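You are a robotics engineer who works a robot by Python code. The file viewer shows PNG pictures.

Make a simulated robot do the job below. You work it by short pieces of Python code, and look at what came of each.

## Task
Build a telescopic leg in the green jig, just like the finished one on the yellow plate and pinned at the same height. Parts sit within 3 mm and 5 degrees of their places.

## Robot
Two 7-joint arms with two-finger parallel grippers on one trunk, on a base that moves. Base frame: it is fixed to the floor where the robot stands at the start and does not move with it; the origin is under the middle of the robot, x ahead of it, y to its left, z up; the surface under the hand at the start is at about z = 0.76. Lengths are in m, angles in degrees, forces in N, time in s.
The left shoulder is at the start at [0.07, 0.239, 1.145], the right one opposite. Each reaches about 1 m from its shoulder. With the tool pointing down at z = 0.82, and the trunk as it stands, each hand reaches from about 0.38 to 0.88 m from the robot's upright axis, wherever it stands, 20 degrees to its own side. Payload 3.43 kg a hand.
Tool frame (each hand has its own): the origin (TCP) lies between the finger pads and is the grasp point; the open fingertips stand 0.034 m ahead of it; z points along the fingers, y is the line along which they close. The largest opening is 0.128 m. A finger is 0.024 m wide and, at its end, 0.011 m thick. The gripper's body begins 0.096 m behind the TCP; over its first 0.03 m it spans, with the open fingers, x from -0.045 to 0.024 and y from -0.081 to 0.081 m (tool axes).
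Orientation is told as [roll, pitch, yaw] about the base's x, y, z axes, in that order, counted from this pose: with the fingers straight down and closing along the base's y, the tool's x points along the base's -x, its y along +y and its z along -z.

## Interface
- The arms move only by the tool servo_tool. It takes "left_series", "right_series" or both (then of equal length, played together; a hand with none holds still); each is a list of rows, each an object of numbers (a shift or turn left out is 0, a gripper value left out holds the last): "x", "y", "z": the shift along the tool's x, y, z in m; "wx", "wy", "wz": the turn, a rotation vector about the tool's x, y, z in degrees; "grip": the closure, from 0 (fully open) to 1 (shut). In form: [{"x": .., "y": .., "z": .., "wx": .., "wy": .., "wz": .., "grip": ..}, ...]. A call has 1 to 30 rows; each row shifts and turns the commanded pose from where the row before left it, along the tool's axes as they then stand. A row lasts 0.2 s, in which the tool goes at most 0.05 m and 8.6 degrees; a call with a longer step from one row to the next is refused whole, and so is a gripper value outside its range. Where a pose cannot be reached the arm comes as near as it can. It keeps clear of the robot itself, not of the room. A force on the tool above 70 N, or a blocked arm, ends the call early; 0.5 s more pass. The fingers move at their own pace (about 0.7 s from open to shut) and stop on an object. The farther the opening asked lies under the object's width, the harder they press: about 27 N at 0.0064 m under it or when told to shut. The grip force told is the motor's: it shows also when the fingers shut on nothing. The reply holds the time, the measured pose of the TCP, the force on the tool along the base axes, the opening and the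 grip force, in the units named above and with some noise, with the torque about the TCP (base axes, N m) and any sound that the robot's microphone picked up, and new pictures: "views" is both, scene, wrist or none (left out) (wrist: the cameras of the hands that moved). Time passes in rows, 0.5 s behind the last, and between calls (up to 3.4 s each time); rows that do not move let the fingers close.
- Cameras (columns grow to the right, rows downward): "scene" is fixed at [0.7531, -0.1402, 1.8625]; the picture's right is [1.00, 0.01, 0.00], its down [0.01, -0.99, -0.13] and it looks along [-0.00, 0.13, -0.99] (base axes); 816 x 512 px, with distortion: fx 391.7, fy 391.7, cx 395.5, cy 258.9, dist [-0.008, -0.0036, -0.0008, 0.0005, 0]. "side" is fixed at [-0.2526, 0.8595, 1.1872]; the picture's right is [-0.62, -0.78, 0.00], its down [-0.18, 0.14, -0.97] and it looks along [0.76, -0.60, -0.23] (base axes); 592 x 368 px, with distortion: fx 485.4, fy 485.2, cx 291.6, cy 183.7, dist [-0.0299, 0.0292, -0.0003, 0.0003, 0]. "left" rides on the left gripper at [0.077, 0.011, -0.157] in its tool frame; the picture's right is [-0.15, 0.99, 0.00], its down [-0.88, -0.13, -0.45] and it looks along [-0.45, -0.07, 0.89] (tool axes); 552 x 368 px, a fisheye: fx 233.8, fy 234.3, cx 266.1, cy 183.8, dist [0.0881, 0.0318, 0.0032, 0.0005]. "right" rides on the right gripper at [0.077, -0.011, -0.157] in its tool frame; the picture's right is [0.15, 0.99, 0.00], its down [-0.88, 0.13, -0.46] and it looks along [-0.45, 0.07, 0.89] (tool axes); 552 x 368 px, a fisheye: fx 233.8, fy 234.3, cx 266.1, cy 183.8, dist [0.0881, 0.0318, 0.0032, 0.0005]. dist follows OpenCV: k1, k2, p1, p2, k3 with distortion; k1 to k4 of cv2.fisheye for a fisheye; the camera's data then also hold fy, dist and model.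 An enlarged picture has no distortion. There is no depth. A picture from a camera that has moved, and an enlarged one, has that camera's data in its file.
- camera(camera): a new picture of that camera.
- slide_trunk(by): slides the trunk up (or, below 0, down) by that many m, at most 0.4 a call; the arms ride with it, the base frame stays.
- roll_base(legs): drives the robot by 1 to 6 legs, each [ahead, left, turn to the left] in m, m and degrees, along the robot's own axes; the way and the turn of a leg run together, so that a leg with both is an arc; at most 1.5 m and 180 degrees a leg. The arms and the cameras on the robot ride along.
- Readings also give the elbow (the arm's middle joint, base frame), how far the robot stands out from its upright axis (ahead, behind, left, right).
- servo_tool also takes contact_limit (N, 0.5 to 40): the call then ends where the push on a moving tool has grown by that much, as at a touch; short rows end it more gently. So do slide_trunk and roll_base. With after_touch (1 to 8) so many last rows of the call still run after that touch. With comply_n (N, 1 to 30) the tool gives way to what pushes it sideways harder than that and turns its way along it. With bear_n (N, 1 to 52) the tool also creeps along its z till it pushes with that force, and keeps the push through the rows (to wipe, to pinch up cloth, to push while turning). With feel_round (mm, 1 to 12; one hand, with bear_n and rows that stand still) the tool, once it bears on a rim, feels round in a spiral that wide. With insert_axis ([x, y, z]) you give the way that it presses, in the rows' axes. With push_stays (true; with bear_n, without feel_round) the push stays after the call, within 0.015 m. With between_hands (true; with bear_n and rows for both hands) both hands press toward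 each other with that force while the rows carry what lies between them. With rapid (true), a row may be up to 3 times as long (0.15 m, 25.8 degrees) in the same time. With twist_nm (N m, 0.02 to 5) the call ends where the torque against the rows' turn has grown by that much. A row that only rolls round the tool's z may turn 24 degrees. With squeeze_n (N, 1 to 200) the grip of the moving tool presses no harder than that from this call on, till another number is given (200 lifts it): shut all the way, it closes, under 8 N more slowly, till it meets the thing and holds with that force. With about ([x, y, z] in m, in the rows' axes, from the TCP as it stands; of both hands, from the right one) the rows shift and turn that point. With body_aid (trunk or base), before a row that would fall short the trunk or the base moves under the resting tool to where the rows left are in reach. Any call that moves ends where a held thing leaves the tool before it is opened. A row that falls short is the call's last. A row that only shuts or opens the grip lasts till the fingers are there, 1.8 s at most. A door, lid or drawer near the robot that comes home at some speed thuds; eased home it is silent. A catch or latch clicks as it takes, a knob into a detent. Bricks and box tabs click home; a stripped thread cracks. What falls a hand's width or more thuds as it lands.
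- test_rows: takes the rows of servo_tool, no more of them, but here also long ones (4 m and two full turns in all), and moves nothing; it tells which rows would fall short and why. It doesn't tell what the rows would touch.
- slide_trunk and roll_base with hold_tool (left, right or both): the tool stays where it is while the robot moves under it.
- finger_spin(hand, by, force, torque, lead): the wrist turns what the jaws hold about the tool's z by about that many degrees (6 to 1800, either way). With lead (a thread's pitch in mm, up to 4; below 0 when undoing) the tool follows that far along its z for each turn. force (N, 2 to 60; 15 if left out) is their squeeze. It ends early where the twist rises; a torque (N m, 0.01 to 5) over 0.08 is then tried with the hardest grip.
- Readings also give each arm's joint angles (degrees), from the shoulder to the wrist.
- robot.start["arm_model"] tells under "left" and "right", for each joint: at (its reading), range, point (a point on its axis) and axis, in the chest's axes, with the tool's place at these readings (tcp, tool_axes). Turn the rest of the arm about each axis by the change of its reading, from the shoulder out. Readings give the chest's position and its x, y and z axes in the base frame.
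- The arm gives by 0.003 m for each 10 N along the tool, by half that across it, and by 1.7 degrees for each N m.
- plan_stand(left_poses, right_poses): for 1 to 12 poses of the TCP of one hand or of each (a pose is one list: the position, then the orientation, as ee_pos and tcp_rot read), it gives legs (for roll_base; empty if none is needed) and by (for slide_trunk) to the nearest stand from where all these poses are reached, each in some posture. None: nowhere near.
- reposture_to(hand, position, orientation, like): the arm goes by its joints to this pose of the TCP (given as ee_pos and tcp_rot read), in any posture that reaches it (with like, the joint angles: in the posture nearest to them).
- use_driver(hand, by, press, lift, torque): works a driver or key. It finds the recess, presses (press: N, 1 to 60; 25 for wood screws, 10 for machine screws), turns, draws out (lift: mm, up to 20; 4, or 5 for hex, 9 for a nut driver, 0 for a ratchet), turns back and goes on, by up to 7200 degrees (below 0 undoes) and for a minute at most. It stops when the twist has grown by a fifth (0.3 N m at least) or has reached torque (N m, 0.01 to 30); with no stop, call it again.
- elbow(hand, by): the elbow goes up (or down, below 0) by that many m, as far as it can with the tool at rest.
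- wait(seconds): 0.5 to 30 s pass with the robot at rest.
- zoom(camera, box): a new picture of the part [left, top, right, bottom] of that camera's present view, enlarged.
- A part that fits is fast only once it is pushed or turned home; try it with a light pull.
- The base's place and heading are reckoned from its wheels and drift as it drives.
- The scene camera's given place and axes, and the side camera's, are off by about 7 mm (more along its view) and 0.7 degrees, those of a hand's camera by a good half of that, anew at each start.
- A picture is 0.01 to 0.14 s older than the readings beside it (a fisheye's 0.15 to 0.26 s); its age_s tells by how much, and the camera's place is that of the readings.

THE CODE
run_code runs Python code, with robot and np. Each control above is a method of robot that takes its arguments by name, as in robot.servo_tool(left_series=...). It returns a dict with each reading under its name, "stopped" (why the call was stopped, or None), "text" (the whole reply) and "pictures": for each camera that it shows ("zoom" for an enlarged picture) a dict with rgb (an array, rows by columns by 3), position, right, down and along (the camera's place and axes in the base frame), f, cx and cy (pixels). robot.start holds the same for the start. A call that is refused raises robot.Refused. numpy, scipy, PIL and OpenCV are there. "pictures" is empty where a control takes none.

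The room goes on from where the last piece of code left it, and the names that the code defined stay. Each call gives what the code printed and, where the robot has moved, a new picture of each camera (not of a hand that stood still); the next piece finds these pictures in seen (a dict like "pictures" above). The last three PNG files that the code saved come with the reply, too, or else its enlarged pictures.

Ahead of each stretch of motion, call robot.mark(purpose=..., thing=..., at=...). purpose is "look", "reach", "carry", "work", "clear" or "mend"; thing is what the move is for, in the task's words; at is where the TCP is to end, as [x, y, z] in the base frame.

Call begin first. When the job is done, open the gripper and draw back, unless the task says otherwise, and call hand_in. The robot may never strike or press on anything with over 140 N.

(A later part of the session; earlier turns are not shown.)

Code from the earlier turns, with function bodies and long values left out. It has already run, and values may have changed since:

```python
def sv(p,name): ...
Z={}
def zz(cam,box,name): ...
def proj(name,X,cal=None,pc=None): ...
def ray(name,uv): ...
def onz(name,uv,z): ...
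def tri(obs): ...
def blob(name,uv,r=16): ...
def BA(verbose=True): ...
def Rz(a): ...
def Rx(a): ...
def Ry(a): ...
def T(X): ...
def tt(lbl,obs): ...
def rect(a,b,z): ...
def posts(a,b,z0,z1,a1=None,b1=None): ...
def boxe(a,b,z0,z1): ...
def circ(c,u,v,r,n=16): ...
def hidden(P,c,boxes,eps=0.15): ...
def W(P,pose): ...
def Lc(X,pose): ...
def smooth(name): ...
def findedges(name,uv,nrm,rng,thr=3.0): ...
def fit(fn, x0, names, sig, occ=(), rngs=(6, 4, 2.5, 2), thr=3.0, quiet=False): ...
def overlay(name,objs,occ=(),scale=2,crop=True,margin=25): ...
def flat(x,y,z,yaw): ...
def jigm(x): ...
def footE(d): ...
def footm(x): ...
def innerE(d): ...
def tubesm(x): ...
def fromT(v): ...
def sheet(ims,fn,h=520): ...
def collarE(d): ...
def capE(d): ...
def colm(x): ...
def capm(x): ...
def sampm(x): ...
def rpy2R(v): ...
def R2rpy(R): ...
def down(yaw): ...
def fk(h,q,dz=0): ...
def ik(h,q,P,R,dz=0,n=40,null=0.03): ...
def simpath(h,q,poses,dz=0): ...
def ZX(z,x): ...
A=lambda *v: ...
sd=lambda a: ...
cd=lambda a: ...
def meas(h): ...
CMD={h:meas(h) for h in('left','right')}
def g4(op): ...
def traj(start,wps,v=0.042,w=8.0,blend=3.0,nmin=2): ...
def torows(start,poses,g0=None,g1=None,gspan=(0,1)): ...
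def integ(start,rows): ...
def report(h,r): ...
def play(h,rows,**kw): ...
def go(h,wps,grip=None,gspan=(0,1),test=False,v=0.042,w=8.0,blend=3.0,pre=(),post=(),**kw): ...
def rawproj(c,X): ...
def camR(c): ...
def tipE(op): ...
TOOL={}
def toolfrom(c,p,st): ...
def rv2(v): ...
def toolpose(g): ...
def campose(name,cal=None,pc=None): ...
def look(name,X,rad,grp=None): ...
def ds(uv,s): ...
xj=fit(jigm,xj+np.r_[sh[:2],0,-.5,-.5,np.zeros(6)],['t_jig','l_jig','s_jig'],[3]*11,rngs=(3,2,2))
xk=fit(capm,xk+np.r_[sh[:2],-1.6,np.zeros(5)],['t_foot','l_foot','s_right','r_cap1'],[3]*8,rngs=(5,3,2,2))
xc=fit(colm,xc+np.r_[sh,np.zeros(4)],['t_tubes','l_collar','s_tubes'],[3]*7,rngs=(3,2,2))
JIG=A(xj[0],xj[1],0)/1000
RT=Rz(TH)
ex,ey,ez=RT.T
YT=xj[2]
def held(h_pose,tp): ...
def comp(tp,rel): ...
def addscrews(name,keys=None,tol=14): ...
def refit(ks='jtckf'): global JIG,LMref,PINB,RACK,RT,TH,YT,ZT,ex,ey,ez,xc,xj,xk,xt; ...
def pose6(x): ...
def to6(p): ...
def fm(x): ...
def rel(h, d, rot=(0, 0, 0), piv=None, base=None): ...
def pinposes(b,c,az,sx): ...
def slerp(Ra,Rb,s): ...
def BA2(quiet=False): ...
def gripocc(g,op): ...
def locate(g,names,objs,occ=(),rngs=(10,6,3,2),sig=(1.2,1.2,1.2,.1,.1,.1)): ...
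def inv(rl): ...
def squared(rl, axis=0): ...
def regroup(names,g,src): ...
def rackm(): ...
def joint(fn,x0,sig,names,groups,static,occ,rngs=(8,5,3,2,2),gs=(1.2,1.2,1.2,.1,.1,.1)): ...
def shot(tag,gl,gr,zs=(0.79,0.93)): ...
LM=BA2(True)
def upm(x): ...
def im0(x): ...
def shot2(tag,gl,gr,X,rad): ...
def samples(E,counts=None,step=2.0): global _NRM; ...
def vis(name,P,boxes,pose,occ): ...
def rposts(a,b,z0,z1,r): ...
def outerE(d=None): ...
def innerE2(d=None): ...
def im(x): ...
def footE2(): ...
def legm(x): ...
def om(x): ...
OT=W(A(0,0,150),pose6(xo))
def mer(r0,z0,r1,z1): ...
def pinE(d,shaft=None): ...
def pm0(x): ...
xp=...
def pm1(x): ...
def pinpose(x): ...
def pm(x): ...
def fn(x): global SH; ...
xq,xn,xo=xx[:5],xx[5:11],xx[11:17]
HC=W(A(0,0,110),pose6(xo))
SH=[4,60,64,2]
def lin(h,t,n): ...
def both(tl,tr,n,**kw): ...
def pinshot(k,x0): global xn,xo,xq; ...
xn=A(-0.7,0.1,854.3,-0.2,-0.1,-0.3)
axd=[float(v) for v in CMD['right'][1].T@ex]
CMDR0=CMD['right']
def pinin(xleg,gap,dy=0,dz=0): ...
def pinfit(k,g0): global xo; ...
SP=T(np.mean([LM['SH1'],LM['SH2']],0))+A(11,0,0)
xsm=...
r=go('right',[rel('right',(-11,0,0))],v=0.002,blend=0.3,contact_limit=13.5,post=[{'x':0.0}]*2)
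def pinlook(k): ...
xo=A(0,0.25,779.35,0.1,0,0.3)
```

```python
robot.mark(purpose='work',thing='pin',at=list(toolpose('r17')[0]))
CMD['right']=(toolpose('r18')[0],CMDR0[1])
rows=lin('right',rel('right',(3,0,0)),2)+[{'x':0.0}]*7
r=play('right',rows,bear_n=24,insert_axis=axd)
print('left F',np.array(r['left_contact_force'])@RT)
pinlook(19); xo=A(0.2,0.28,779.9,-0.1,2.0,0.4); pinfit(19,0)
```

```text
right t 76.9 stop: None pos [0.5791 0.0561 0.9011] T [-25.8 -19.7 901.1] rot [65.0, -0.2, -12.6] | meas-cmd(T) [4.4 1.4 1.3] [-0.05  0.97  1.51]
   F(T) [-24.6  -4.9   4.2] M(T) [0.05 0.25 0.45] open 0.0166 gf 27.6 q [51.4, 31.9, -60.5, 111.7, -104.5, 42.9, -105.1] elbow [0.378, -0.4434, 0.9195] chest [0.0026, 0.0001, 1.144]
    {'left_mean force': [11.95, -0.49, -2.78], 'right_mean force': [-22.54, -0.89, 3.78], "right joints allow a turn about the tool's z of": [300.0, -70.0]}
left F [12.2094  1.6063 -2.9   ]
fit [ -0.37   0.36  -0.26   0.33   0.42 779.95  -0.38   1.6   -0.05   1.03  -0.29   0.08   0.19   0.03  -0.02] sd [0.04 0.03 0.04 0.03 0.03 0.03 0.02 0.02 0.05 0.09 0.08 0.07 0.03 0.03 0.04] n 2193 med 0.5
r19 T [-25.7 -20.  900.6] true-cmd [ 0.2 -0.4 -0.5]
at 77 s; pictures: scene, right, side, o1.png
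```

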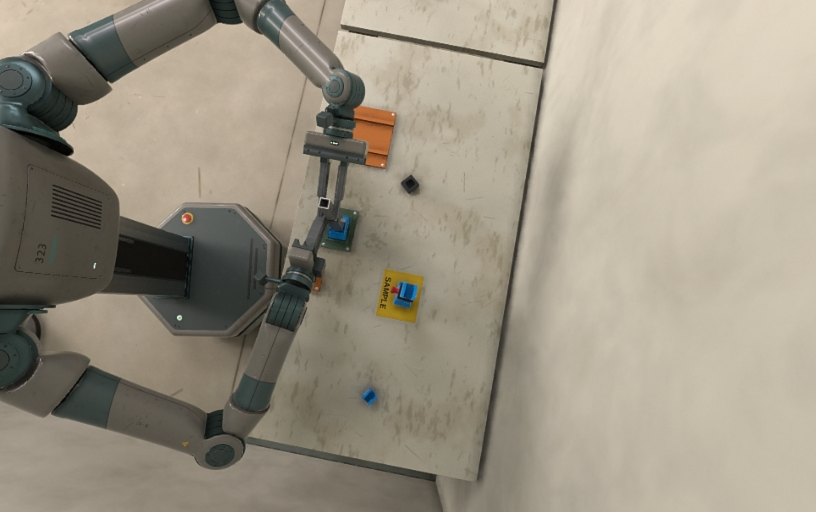

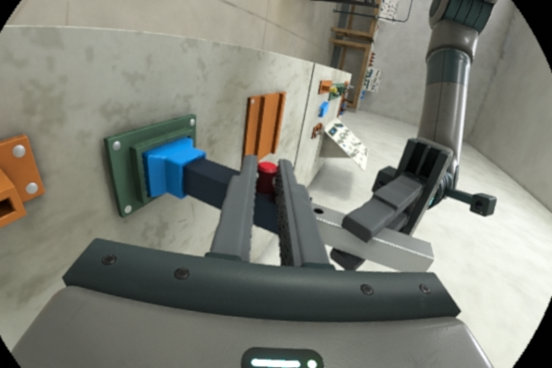

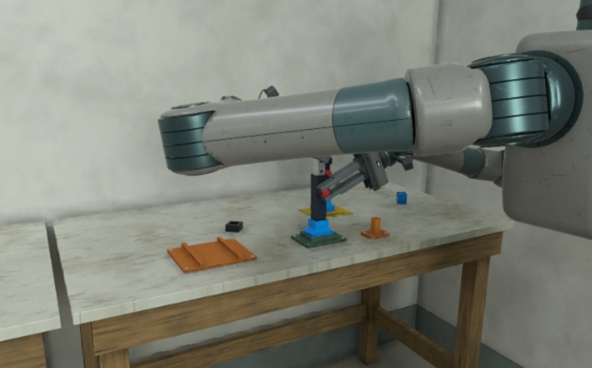

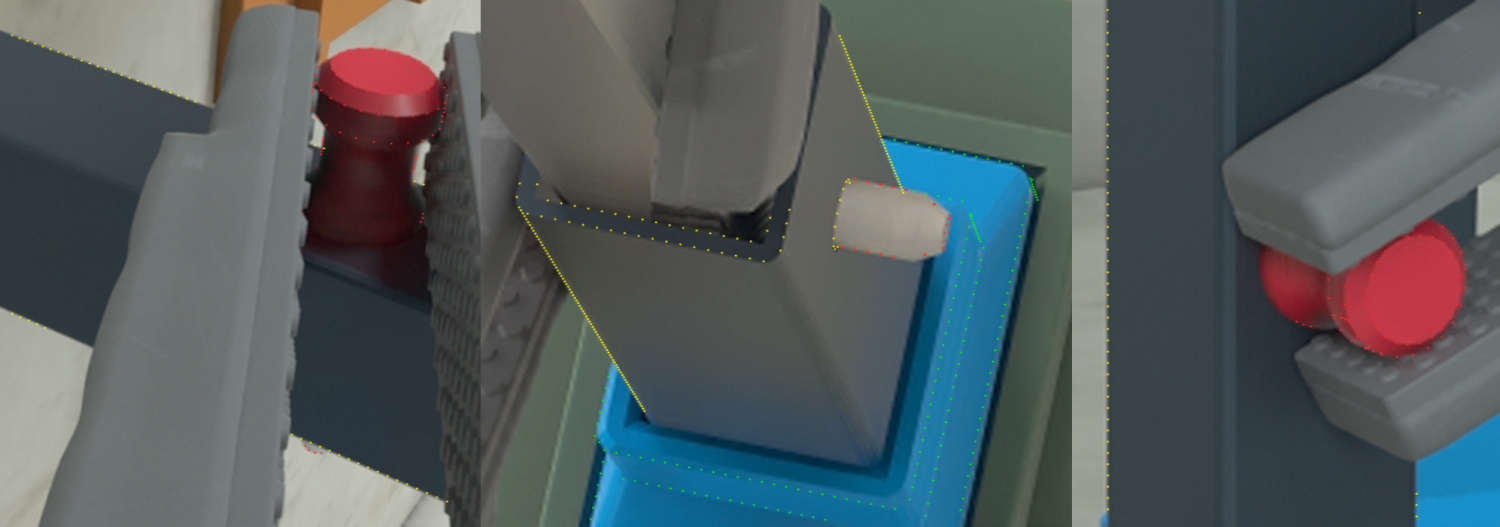

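```python
CMD['right']=(toolpose('r19')[0],CMDR0[1])
r=go('right',[rel('right',(-12,0,0))],v=0.003,blend=0.3,post=[{'x':0.0}]*2)
print('left F',np.array(r['left_mean force'])@RT,'right',np.array(r['right_mean force'])@RT)
pinlook(20); xo=A(0.2,0.28,779.5,-0.1,0.6,0.2); pinfit(20,0)
```

```text
right t 78.4 stop: None pos [0.5764 0.0566 0.9007] T [-28.6 -19.6 900.7] rot [65.0, -0.9, -13.5] | meas-cmd(T) [9.1 0.4 0.1] [-0.08  0.28  0.61]
   F(T) [-2.2 -1.5 -0.6] M(T) [-0.01 -0.03  0.06] open 0.0166 gf 26.9 q [50.6, 32.1, -60.3, 113.5, -108.4, 42.8, -102.1] elbow [0.3693, -0.4434, 0.9198] chest [0.0058, 0.0001, 1.1443]
    {'left_mean force': [2.52, 0.4, -1.5], 'right_mean force': [-3.21, -1.11, -0.4], "right joints allow a turn about the tool's z of": [300.0, -140.0]}
left F [ 2.408   0.8436 -1.5   ] right [-2.9602 -1.6654 -0.4   ]
fit [ -0.31   0.15  -0.29   0.12   0.41 779.5   -0.04   0.59  -0.63   0.38  -0.74  -0.64   0.29  -0.05   0.24] sd [0.05 0.04 0.04 0.03 0.03 0.03 0.02 0.02 0.05 0.09 0.08 0.07 0.03 0.04 0.04] n 2265 med 0.51
r20 T [-28.1 -20.2 899.4] true-cmd [ 9.5 -0.1 -1.2]
at 78 s; pictures: scene, right, side, o1.png
```

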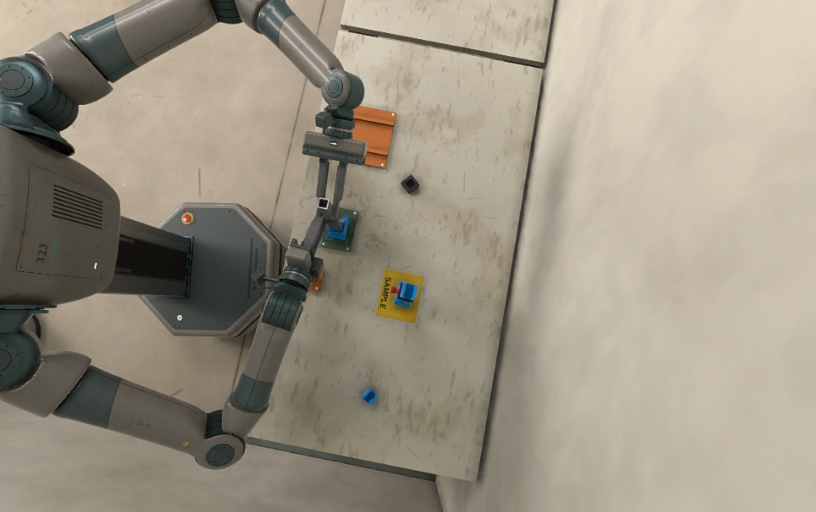

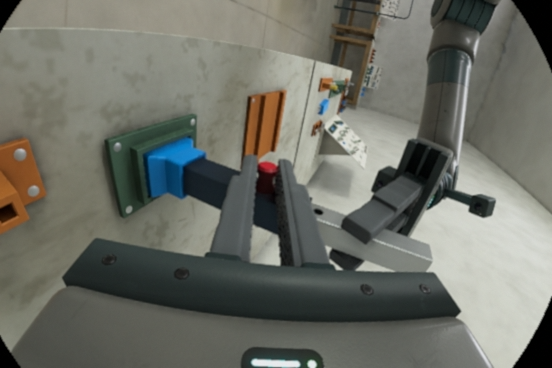

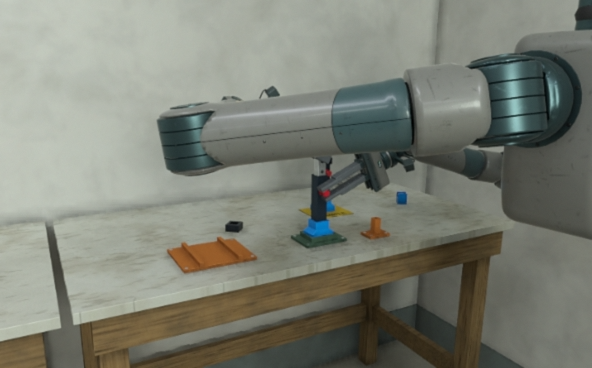

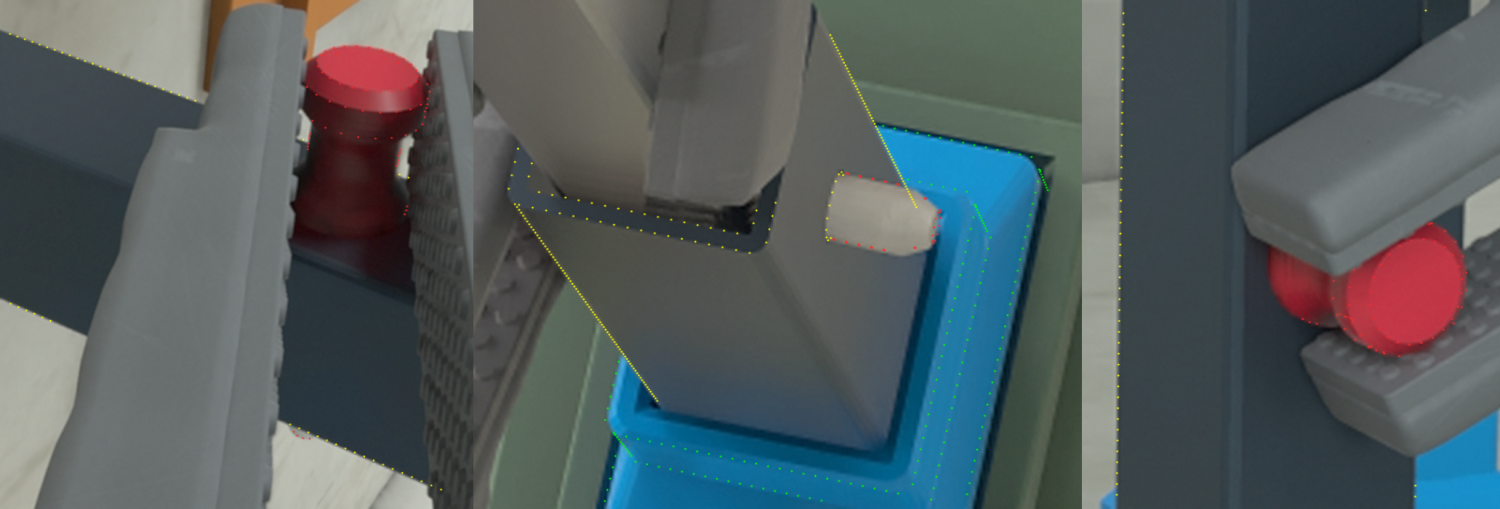

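```python
CMD['right']=(toolpose('r20')[0],CMDR0[1]); p,R=CMD['right']
STB=p-ex*0.045-R[:,2]*0.10
robot.mark(purpose='clear',thing='pin',at=list(STB))
r=play('right',lin('right',rel('right',(-1.8,0,0)),1)+[{'x':0.0},{'grip':g4(0.034)}])
r=go('right',[(p-ex*0.03-R[:,2]*0.02,R,0.015),(STB,R)],v=0.03,blend=2)
print('left F',np.array(r['left_contact_force'])@RT)
pinlook(21); xo=A(0,0.3,779.35,0,0,-0.3); pinfit(21,0)
look('t_col21',xc[:3]/1000-ez*0.01,0.045);look('s_col21',xc[:3]/1000-ez*0.01,0.045);look('t_cap21',xk[:3]/1000-ez*0.015,0.045);look('s_cap21',xk[:3]/1000-ez*0.015,0.045)
sheet([overlay(n,colm(xc)) for n in['t_col21','s_col21','l_col9']]+[overlay(n,capm(xk)) for n in['t_cap21','s_cap21']],'o2.png',400)
```

```text
right t 79.3 stop: None pos [0.5762 0.0572 0.8999] T [-28.9 -19.1 899.9] rot [65.0, -0.9, -13.6] | meas-cmd(T) [1.  1.1 0.5] [-0.08  0.28  0.51]
   F(T) [ 0.5  0.1 -0.1] M(T) [0.01 0.01 0.01] open 0.034 gf 0.0 q [50.6, 32.1, -60.3, 113.7, -108.7, 42.9, -101.8] elbow [0.3713, -0.4421, 0.9201] chest [0.0058, 0.0002, 1.1443]
    {'left_mean force': [1.21, -0.01, -1.89], 'right_mean force': [-0.66, -0.34, -0.19], "right joints allow a turn about the tool's z of": [300.0, -140.0]}
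right t 81.3 stop: None pos [ 0.5115 -0.0223  0.9423] T [ -78.3 -108.9  942.3] rot [65.0, -0.9, -13.6] | meas-cmd(T) [1.7 1.7 0.8] [-0.08  0.28  0.51]
   F(T) [-0.2 -0.  -0.2] M(T) [0.01 0.   0.01] open 0.034 gf 0.1 q [48.6, 45.6, -55.4, 129.0, -104.9, 43.8, -97.5] elbow [0.3186, -0.5282, 0.9492] chest [0.0054, -0.0003, 1.1443]
    {"right joints allow a turn about the tool's z of": [280.0, -80.0]}
left F [ 0.1163 -0.0805 -1.2   ]
fit [  0.11  -0.3   -0.43  -0.54   0.31 779.29   0.1   -0.01  -0.33  -0.04  -0.25  -1.11   0.11   0.03  -0.07] sd [0.04 0.03 0.04 0.03 0.03 0.03 0.02 0.02 0.04 0.14 0.14 0.11 0.03 0.03 0.05] n 2367 med 0.51
r21 T [ -78.9 -109.7  941.3] true-cmd [ 1.1  0.9 -0.2]
at 81 s; pictures: scene, right, side, o1.png, o2.png
```

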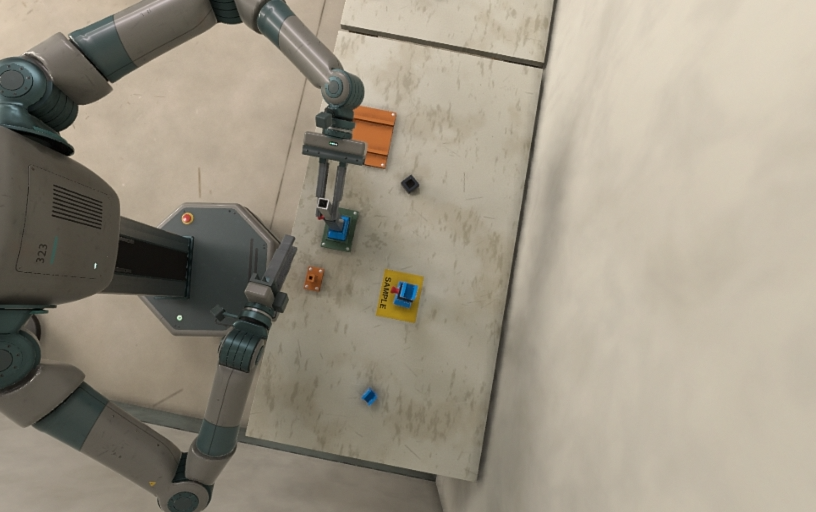

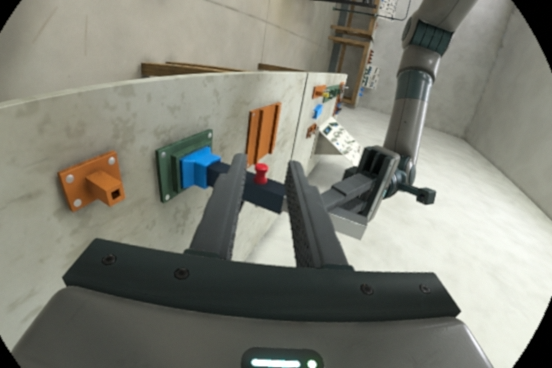

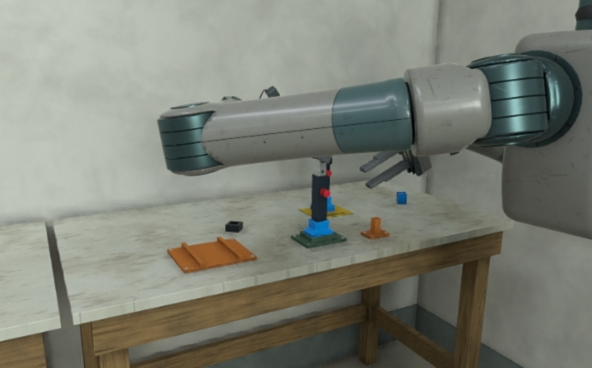

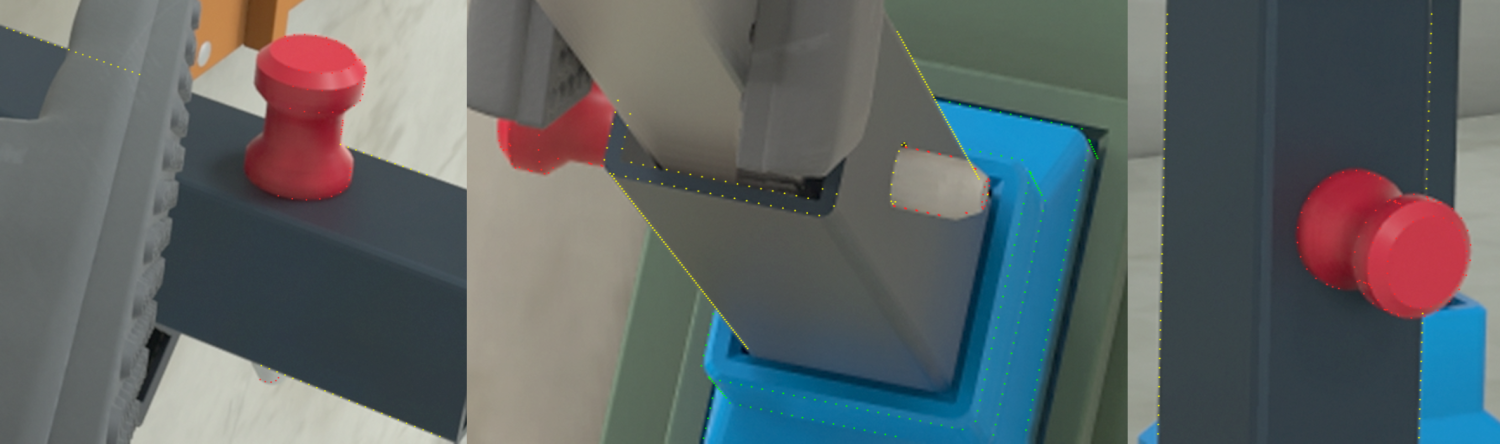

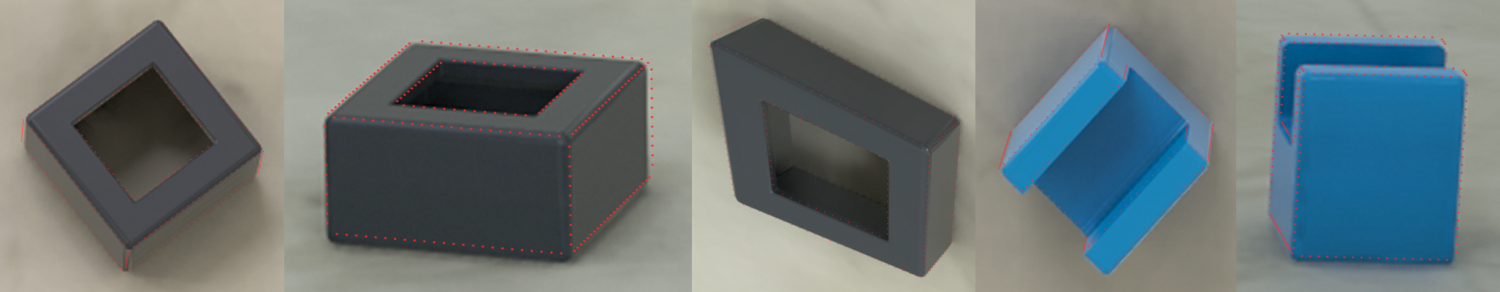

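```python
def collarE(d):
    a,h,s=d; return (rect(a-.3,a-.3,-.3)+rect(a-.3,a-.3,-h+.3)+rposts(a,a,-h,0,1.5)+rect(s,s,0),[([-a,-a,-h],[a,-s,0]),([-a,s,-h],[a,a,0]),([-a,-a,-h],[-s,a,0]),([s,-a,-h],[a,a,0])])
_hid=hidden
def hidden(P,c,boxes,eps=0.35): return _hid(P,c,boxes,eps)
xc=fit(colm,xc,['t_col21','s_col21','l_col9','l_collar'],[2]*7,rngs=(5,3,2,2))
PH=40; hd=xc[3]-90; d=A(cd(hd),sd(hd),0)
RGc=ZX(d*sd(PH)-ez*cd(PH),ez)
PGc=A(xc[0],xc[1],xc[2]-xc[5]+2.8)/1000-d*0.0015-RGc@A(-0.012,0,0.034)
CMD['left']=(toolpose('l21')[0],toolpose('l21')[1]); p,R=CMD['left']
wp=[(p-R[:,2]*0.07,R,0.025),(PGc+ez*0.10,RGc),(PGc+ez*0.04,RGc,0.025)]
go('left',wp,test=True)
robot.mark(purpose='clear',thing='inner tube',at=list(p))
r=play('left',[{'grip':g4(0.03)},{'grip':g4(0.056)}])
robot.mark(purpose='reach',thing='black collar',at=list(PGc))
r=go('left',wp)
look('l_col22',xc[:3]/1000-ez*0.01,0.045,'l22');look('t_col22',xc[:3]/1000-ez*0.01,0.045)
IT=JIG+ez*1.034
look('s_leg22',[JIG+ez*0.9,IT],0.025);look('s_top22',IT,0.035);look('t_top22',[IT,JIG+ez*0.9],0.03);look('r_top22',IT-ez*0.02,0.04,'r22');look('r_leg22',[JIG+ez*0.78,HC],0.05,'r22')
oc=[gripocc('r22',35)]
xx=joint(lambda x:im(x[:6])+legm(x[6:])+pinin(x[6:],0.1,-.1,-.3),np.r_[-.5,0.2,853.9,0,0,-.3,xo],[.5,.5,1,2,2,1,.5,.5,.3,.3,.3,.5],['s_leg22','s_top22','t_top22','r_top22','r_leg22'],['r22'],jigm(xj),oc,rngs=(14,9,6,4,3,2))
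xn,xo=xx[:6],xx[6:]; print('inner top',T(im(xn)[0][2][0]))
sheet([overlay(n,im(xn)+legm(xo),oc) for n in['s_leg22','s_top22','t_top22','r_top22']],'o1.png',700)
sheet([overlay(n,colm(xc),crop=False) for n in['l_col22','t_col22']],'o2.png',550)
```

```text
fit [802.51 200.17 778.78  38.36  19.16  18.79  11.29] sd [0.02 0.02 0.03 0.07 0.01 0.07 0.02] n 582 med 0.56
15 rows: every row is in reach
left t 82.3 stop: None pos [0.6101 0.0865 0.9851] T [ -0.8  15.8 985.1] rot [0.4, 65.3, 80.1] | meas-cmd(T) [-0.2  0.5  0.4] [-0.    0.07  0.1 ]
   F(T) [0.  0.5 0.5] M(T) [-0.01  0.03  0.03] open 0.0559 gf 0.0 q [78.1, 45.0, -80.5, 92.3, 141.3, -58.2, 108.3] elbow [0.3877, 0.5197, 1.0844] chest [0.0045, 0.0009, 1.1438]
    {'left_mean force': [-0.16, -0.02, -0.69], 'right_mean force': [0.05, 0.09, 0.0], "left joints allow a turn about the tool's z of": [300.0, -80.0]}
left t 85.7 stop: None pos [0.7935 0.2143 0.8371] T [156.9 174.3 837.1] rot [-0.1, 40.2, 128.3] | meas-cmd(T) [-0.8  2.9  0.6] [-0.07 -0.2   0.01]
   F(T) [0.1 0.1 0.1] M(T) [0.01 0.   0.01] open 0.0559 gf 0.0 q [86.9, 40.9, -104.8, 76.8, 109.1, -35.0, 153.1] elbow [0.4145, 0.4975, 1.1144] chest [0.0048, 0.001, 1.1439]
    {"left joints allow a turn about the tool's z of": [320.0, -20.0]}
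fit [ -0.86  -0.22 853.89   0.45   0.05  -0.56  -0.67   0.01 779.51   0.08   0.08   0.03  -0.57  -1.89  -0.35   0.14  -0.08  -0.04] sd [0.09 0.1  0.09 0.04 0.03 0.23 0.05 0.05 0.05 0.02 0.02 0.08 0.14 0.18 0.13 0.04 0.03 0.06] n 1636 med 0.54
r22 T [ -79.  -111.5  942.2] true-cmd [ 1.  -0.9  0.7]
inner top [  -0.7278   -1.6279 1033.8846]
at 86 s; pictures: scene, left, side, o1.png, o2.png
```

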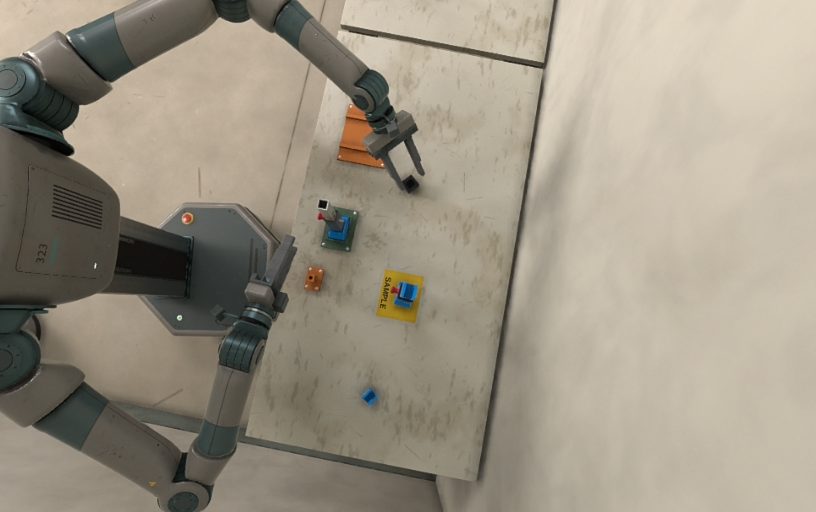

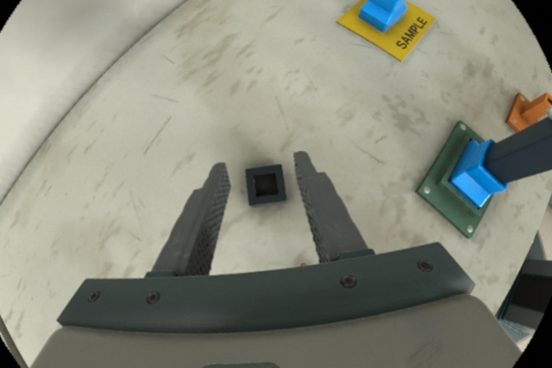

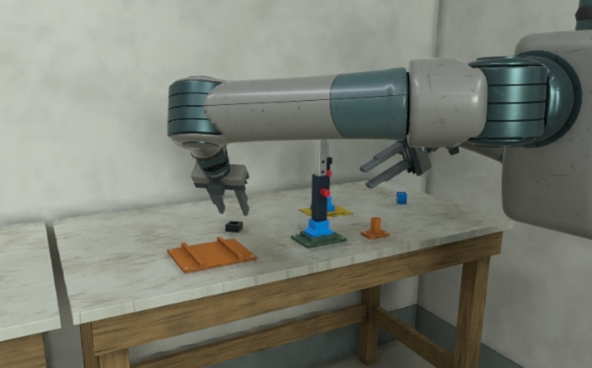

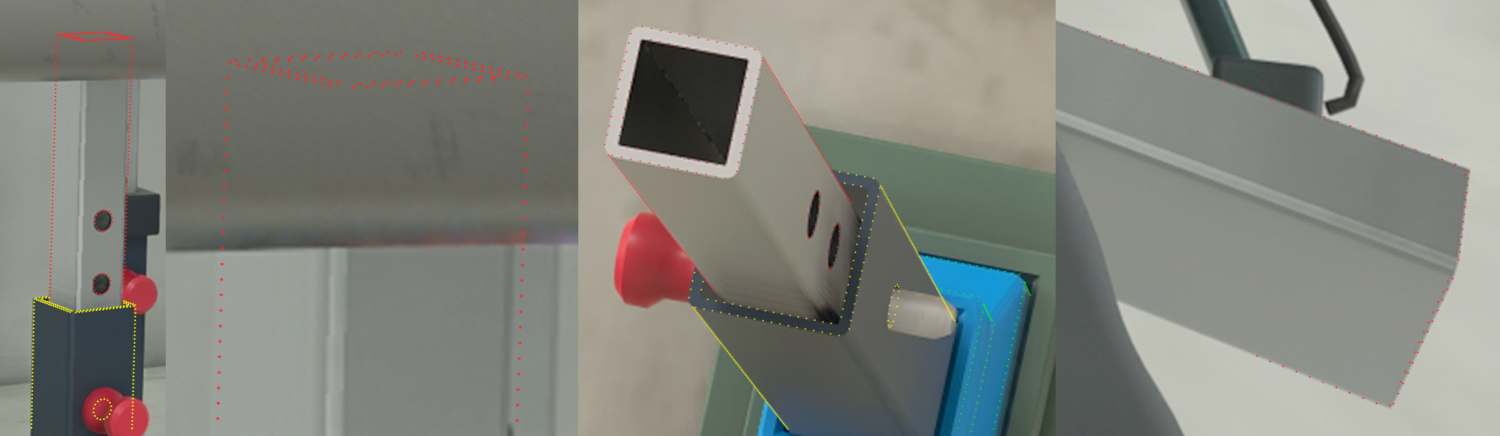

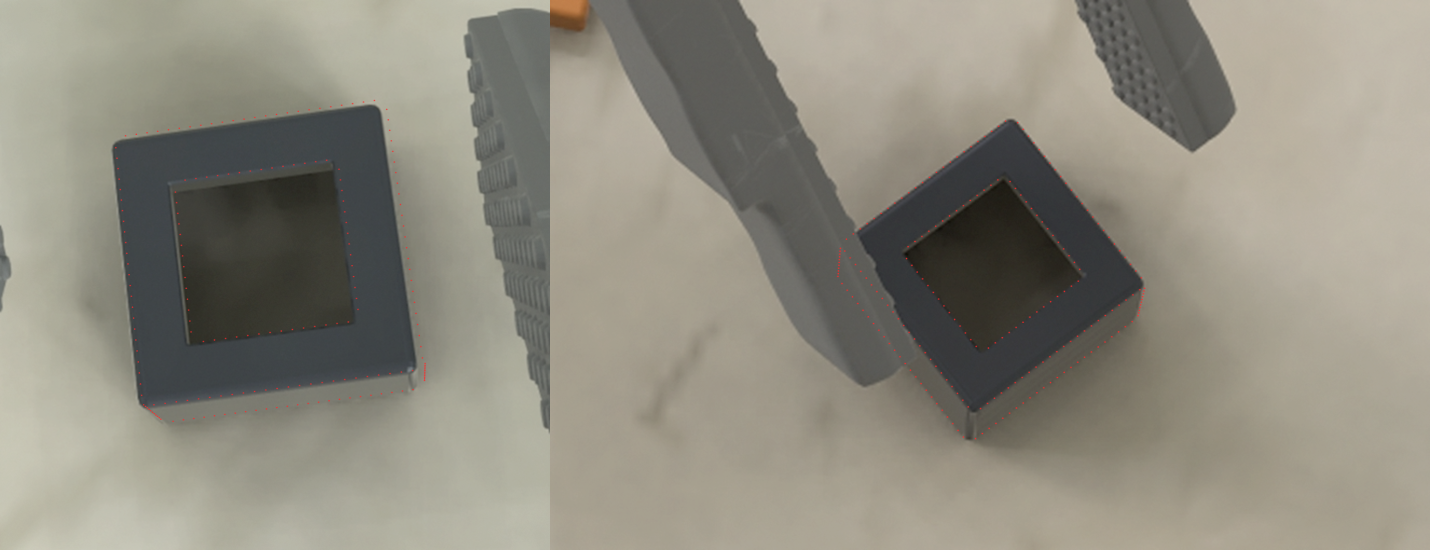

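```python
look('l_jig22',JIG+ez*0.79,0.065,'l22')
locate('l22',['l_col22','l_jig22'],colm(xc)+jigm(xj)+legm(xo),[gripocc('l22',56)],rngs=(12,8,5,3,2))
CMD['left']=toolpose('l22')
r=go('left',[(PGc+ez*0.022,RGc),(PGc+ez*0.0003,RGc,0.01)],v=0.016,blend=2,grip=g4(0.05))
look('l_col23',xc[:3]/1000-ez*0.01,0.045,'l23');look('l_jig23',JIG+ez*0.79,0.065,'l23');look('s_col23',xc[:3]/1000-ez*0.01,0.045)
locate('l23',['l_col23','l_jig23'],colm(xc)+jigm(xj)+legm(xo),[gripocc('l23',50)],rngs=(14,8,5,3,2))
print('collar in tool',Lc(xc[:3]/1000,toolpose('l23')),'planned',Lc(xc[:3]/1000,(PGc,RGc)))
sheet([overlay(n,colm(xc),crop=False) for n in['l_col23','s_col23']],'o2.png',550)
```

```text
fit [-0.69 -0.42  2.15 -0.07 -0.03 -0.05] sd [0.06 0.04 0.14 0.04 0.03 0.01] n 637 med 0.46
l22 T [155.3 173.2 840. ] true-cmd [-2.3  1.8  3.5]
left t 87.3 stop: None pos [0.7955 0.2121 0.7942] T [159.2 172.5 794.2] rot [-0.3, 39.9, 128.5] | meas-cmd(T) [ 1.6  1.1 -2.6] [ 0.24 -0.08  0.33]
   F(T) [-0.2  0.1  1.6] M(T) [-0.02  0.02  0.01] open 0.0501 gf 0.2 q [82.6, 39.1, -104.1, 73.5, 108.4, -33.0, 151.3] elbow [0.4156, 0.4855, 1.0894] chest [0.0046, 0.001, 1.1439]
    {"left joints allow a turn about the tool's z of": [320.0, -50.0]}
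fit [-0.12 -0.73  0.33 -0.01 -0.03 -0.05] sd [0.03 0.03 0.11 0.03 0.03 0.01] n 635 med 0.54
l23 T [158.9 170.8 794. ] true-cmd [ 1.3 -0.5 -2.8]
collar in tool [ 0.1217  0.5691 19.9476] planned [-0.5736 -0.     22.7161]
at 87 s; pictures: scene, left, side, o2.png
```

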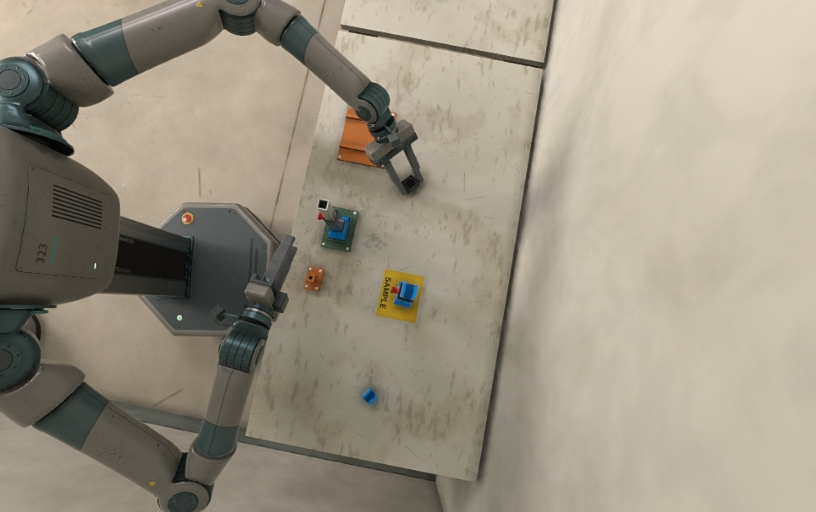

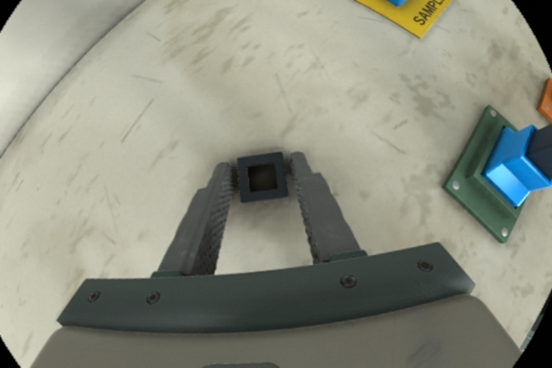

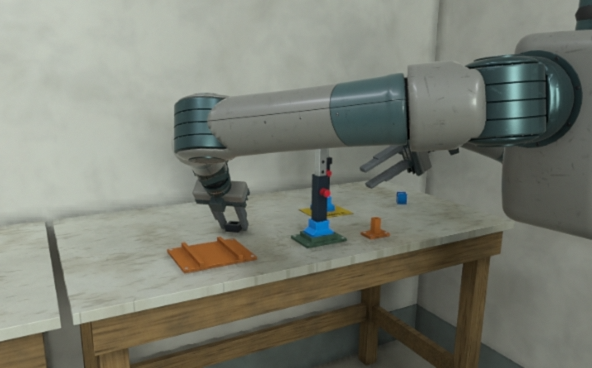

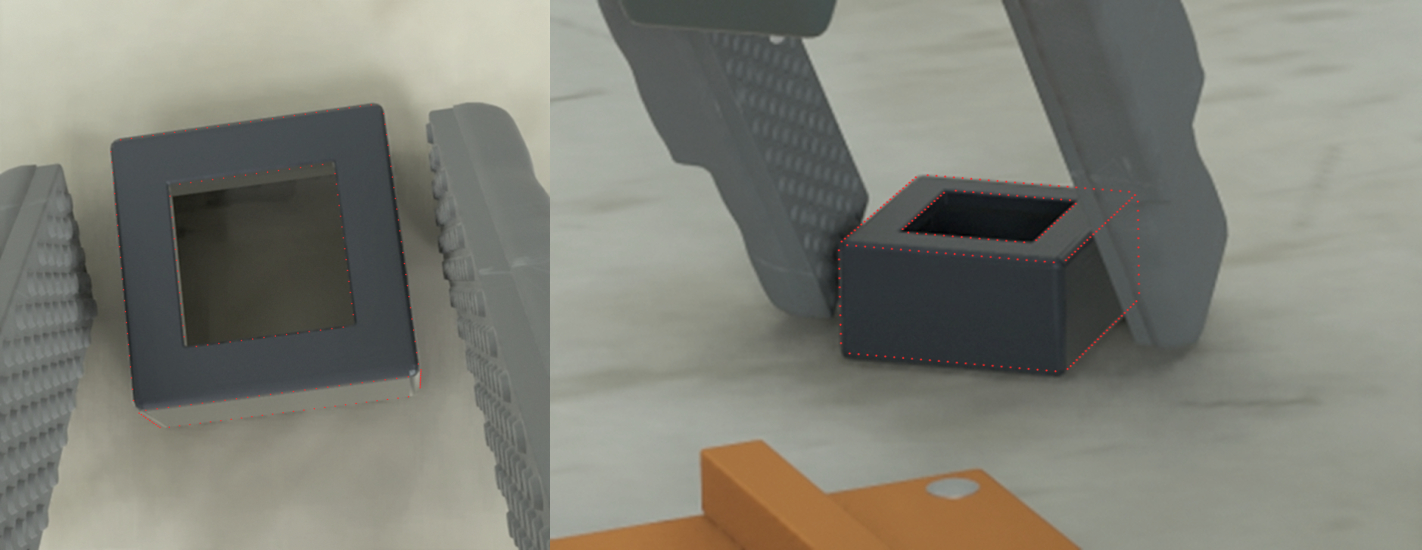

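```python
CMD['left']=toolpose('l23')
r=play('left',lin('left',rel('left',(0,0,1.2)),1)+[{'grip':1.0}])
assert 0.035<r['left_opening']<0.04
look('l_col24',xc[:3]/1000-ez*0.01,0.045,'l24');look('l_jig24',JIG+ez*0.79,0.065,'l24');look('s_col24',xc[:3]/1000-ez*0.01,0.045);look('t_col24',xc[:3]/1000-ez*0.01,0.045)
def cm(x): return [collarE(xc[4:])+(pose6(x),)]
def cm0(x): return [collarE(xc[4:])+(flat(*x),)]
x4=joint(cm0,xc[:4],[1,1,.2,1],['l_col24','l_jig24','s_col24','t_col24'],['l24'],jigm(xj)+legm(xo),[gripocc('l24',39.5)],rngs=(12,8,5,3,2))
relC=held(flat(*x4),toolpose('l24'));print(relC)
IT=im(xn)[0][2][0]
tgt=comp((IT+ez*0.023,Rz(np.radians(YT-0.3))),inv(relC)); print(R2rpy(tgt[1]))
CMD['left']=toolpose('l24'); p,R=CMD['left']
wp=[(p+ez*0.05,R,0.03),(fromT([70,90,1090]),slerp(R,tgt[1],0.75)),(tgt[0]+ez*0.035,tgt[1]),tgt+(0.014,)]
go('left',wp,test=True,blend=2.5)
robot.mark(purpose='carry',thing='black collar',at=list(tgt[0]-ez*0.1235))
r=go('left',wp,blend=2.5)
def topshot(k,X):
    gl,gr='l%d'%k,'r%d'%k
    N=shot2('c%d'%k,gl,gr,X,0.04); look('r_leg%d'%k,[JIG+ez*0.78,HC],0.05,gr);look('s_leg%d'%k,[JIG+ez*0.88,JIG+ez*1.0],0.02);look('t_leg%d'%k,[JIG+ez*0.8,JIG+ez*1.0],0.05);look('l_leg%d'%k,JIG+ez*0.79,0.07,gl)
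    return N,N+[c+'_leg%d'%k for c in 'lrst']
N,NN=topshot(25,IT+ez*0.005)
x5=to6(comp(toolpose('l25'),relC));print(x5)
sheet([overlay(n,cm(x5)+im(xn),crop=False) for n in N[:2]],'o1.png',700);sheet([overlay(n,cm(x5)+im(xn),crop=False) for n in N[2:]],'o2.png',500)
```

```text
left t 87.9 stop: None pos [0.796  0.2121 0.7948] T [159.7 172.6 794.8] rot [0.0, 39.7, 128.5] | meas-cmd(T) [ 0.8  1.7 -0.4] [-0.07  0.25 -0.11]
   F(T) [ 0.7  0.9 -0.1] M(T) [ 0.02 -0.02  0.  ] open 0.0375 gf 26.5 q [82.6, 39.1, -103.9, 73.4, 108.6, -33.3, 151.3] elbow [0.4176, 0.4853, 1.0934] chest [0.0048, 0.0009, 1.1438]
    {"left joints allow a turn about the tool's z of": [320.0, -50.0]}
fit [802.96 200.48 779.48  38.5   -0.96  -1.36  -0.92  -0.    -0.05   0.07] sd [0.03 0.03 0.04 0.09 0.05 0.04 0.13 0.03 0.04 0.01] n 812 med 0.57
l24 T [159. 171. 794.] true-cmd [ 0.1  0.2 -1.3]
(array([0.0007, 0.0002, 0.0194]), array([[ 0.0011, -0.7695,  0.6386],
       [-1.    , -0.0022, -0.0009],
       [ 0.002 , -0.6386, -0.7695]]))
[-0.0634 39.6905 79.4962]
16 rows: every row is in reach
left t 91.5 stop: None pos [0.6083 0.0834 1.0734] T [  -2.    12.4 1073.4] rot [-0.2, 39.9, 79.6] | meas-cmd(T) [-1.4  1.1  2. ] [-0.21 -0.1   0.19]
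   F(T) [-0.2 -0.1 -0.5] M(T) [-0.03  0.01 -0.01] open 0.0377 gf 26.8 q [101.4, 39.8, -90.1, 94.5, 128.2, -68.4, 130.9] elbow [0.4158, 0.486, 1.213] chest [0.0046, 0.0008, 1.1438]
    {"left joints allow a turn about the tool's z of": [310.0, -70.0]}
[  -2.1286   -1.4993 1058.959    -0.1998   -0.1357   -0.0728]
at 91 s; pictures: scene, left, side, o1.png, o2.png
```

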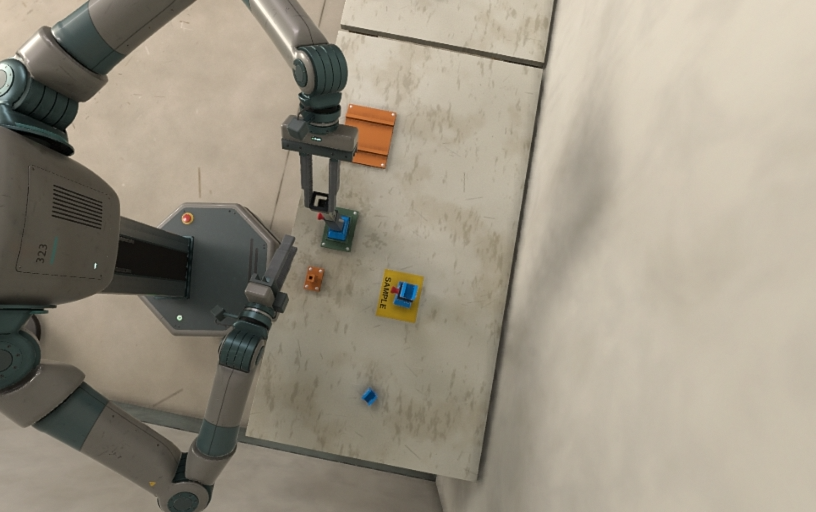

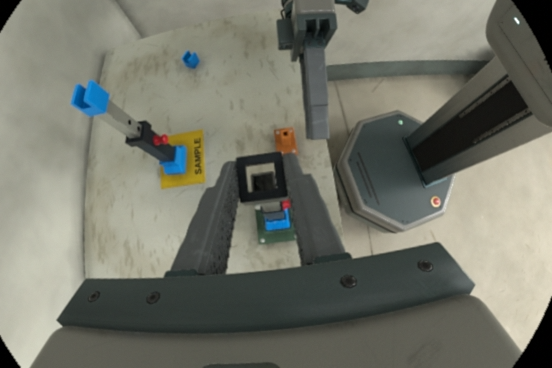

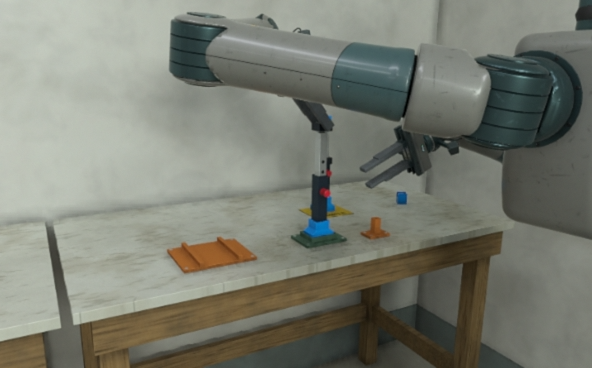

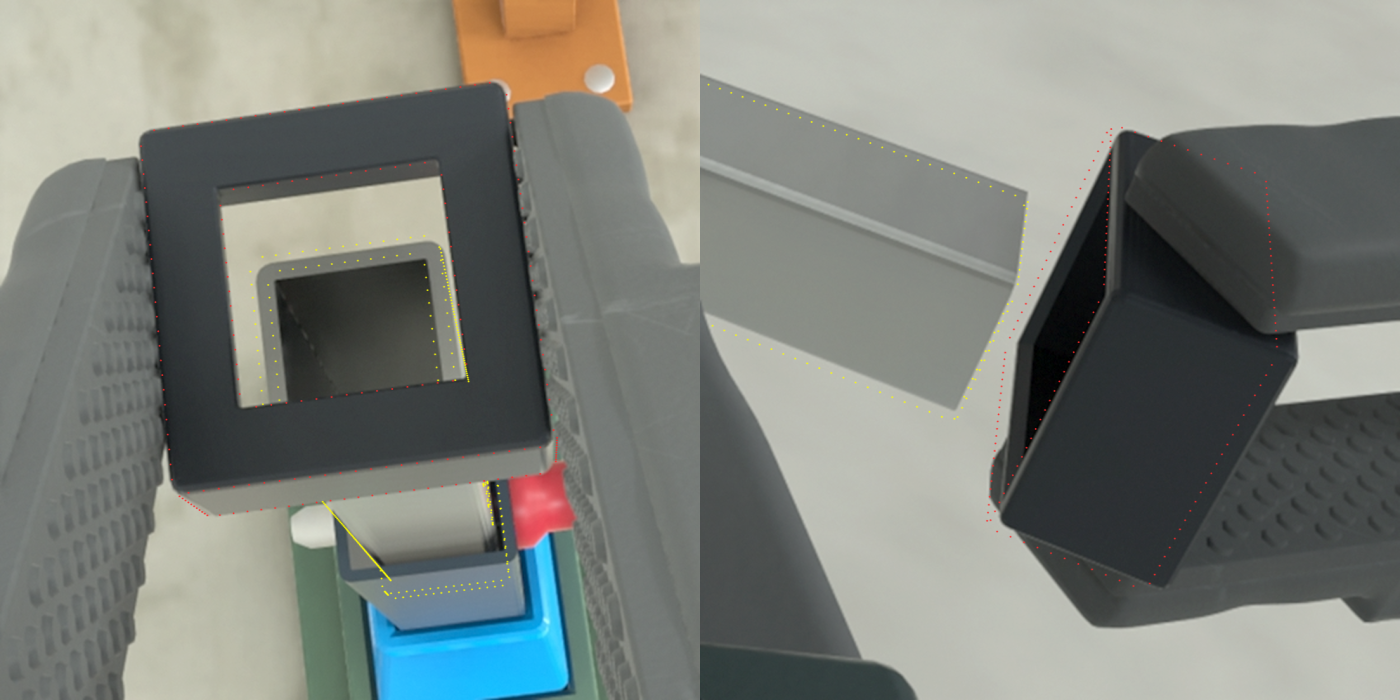

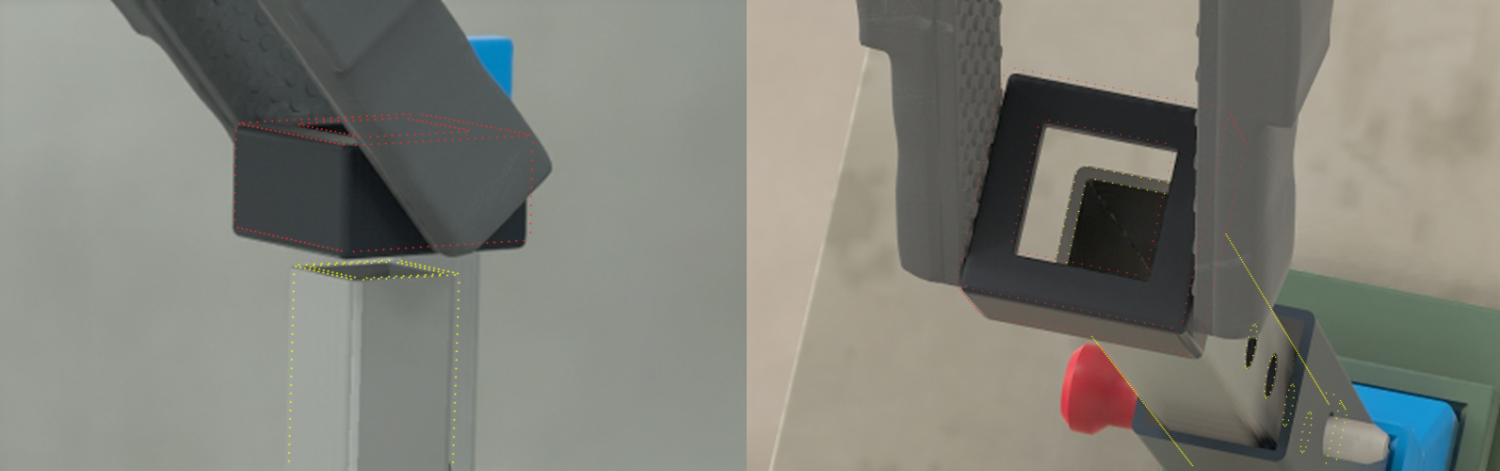

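```python
old=np.asarray(Z['r_c25']['rgb']).copy()
N,NN=topshot(26,IT+ez*0.005)
print(TOOL['l25'][0],TOOL['l26'][0],[Z[n]['age_s'] for n in N])
sheet([old,overlay('r_c26',cm(x5)+im(xn),crop=False)],'o1.png',700)
```

```text
[0.6081 0.0825 1.0734] [0.6081 0.0825 1.0734] [0.241, 0.224, 0.023, 0.03]
at 91 s; pictures: o1.png
```

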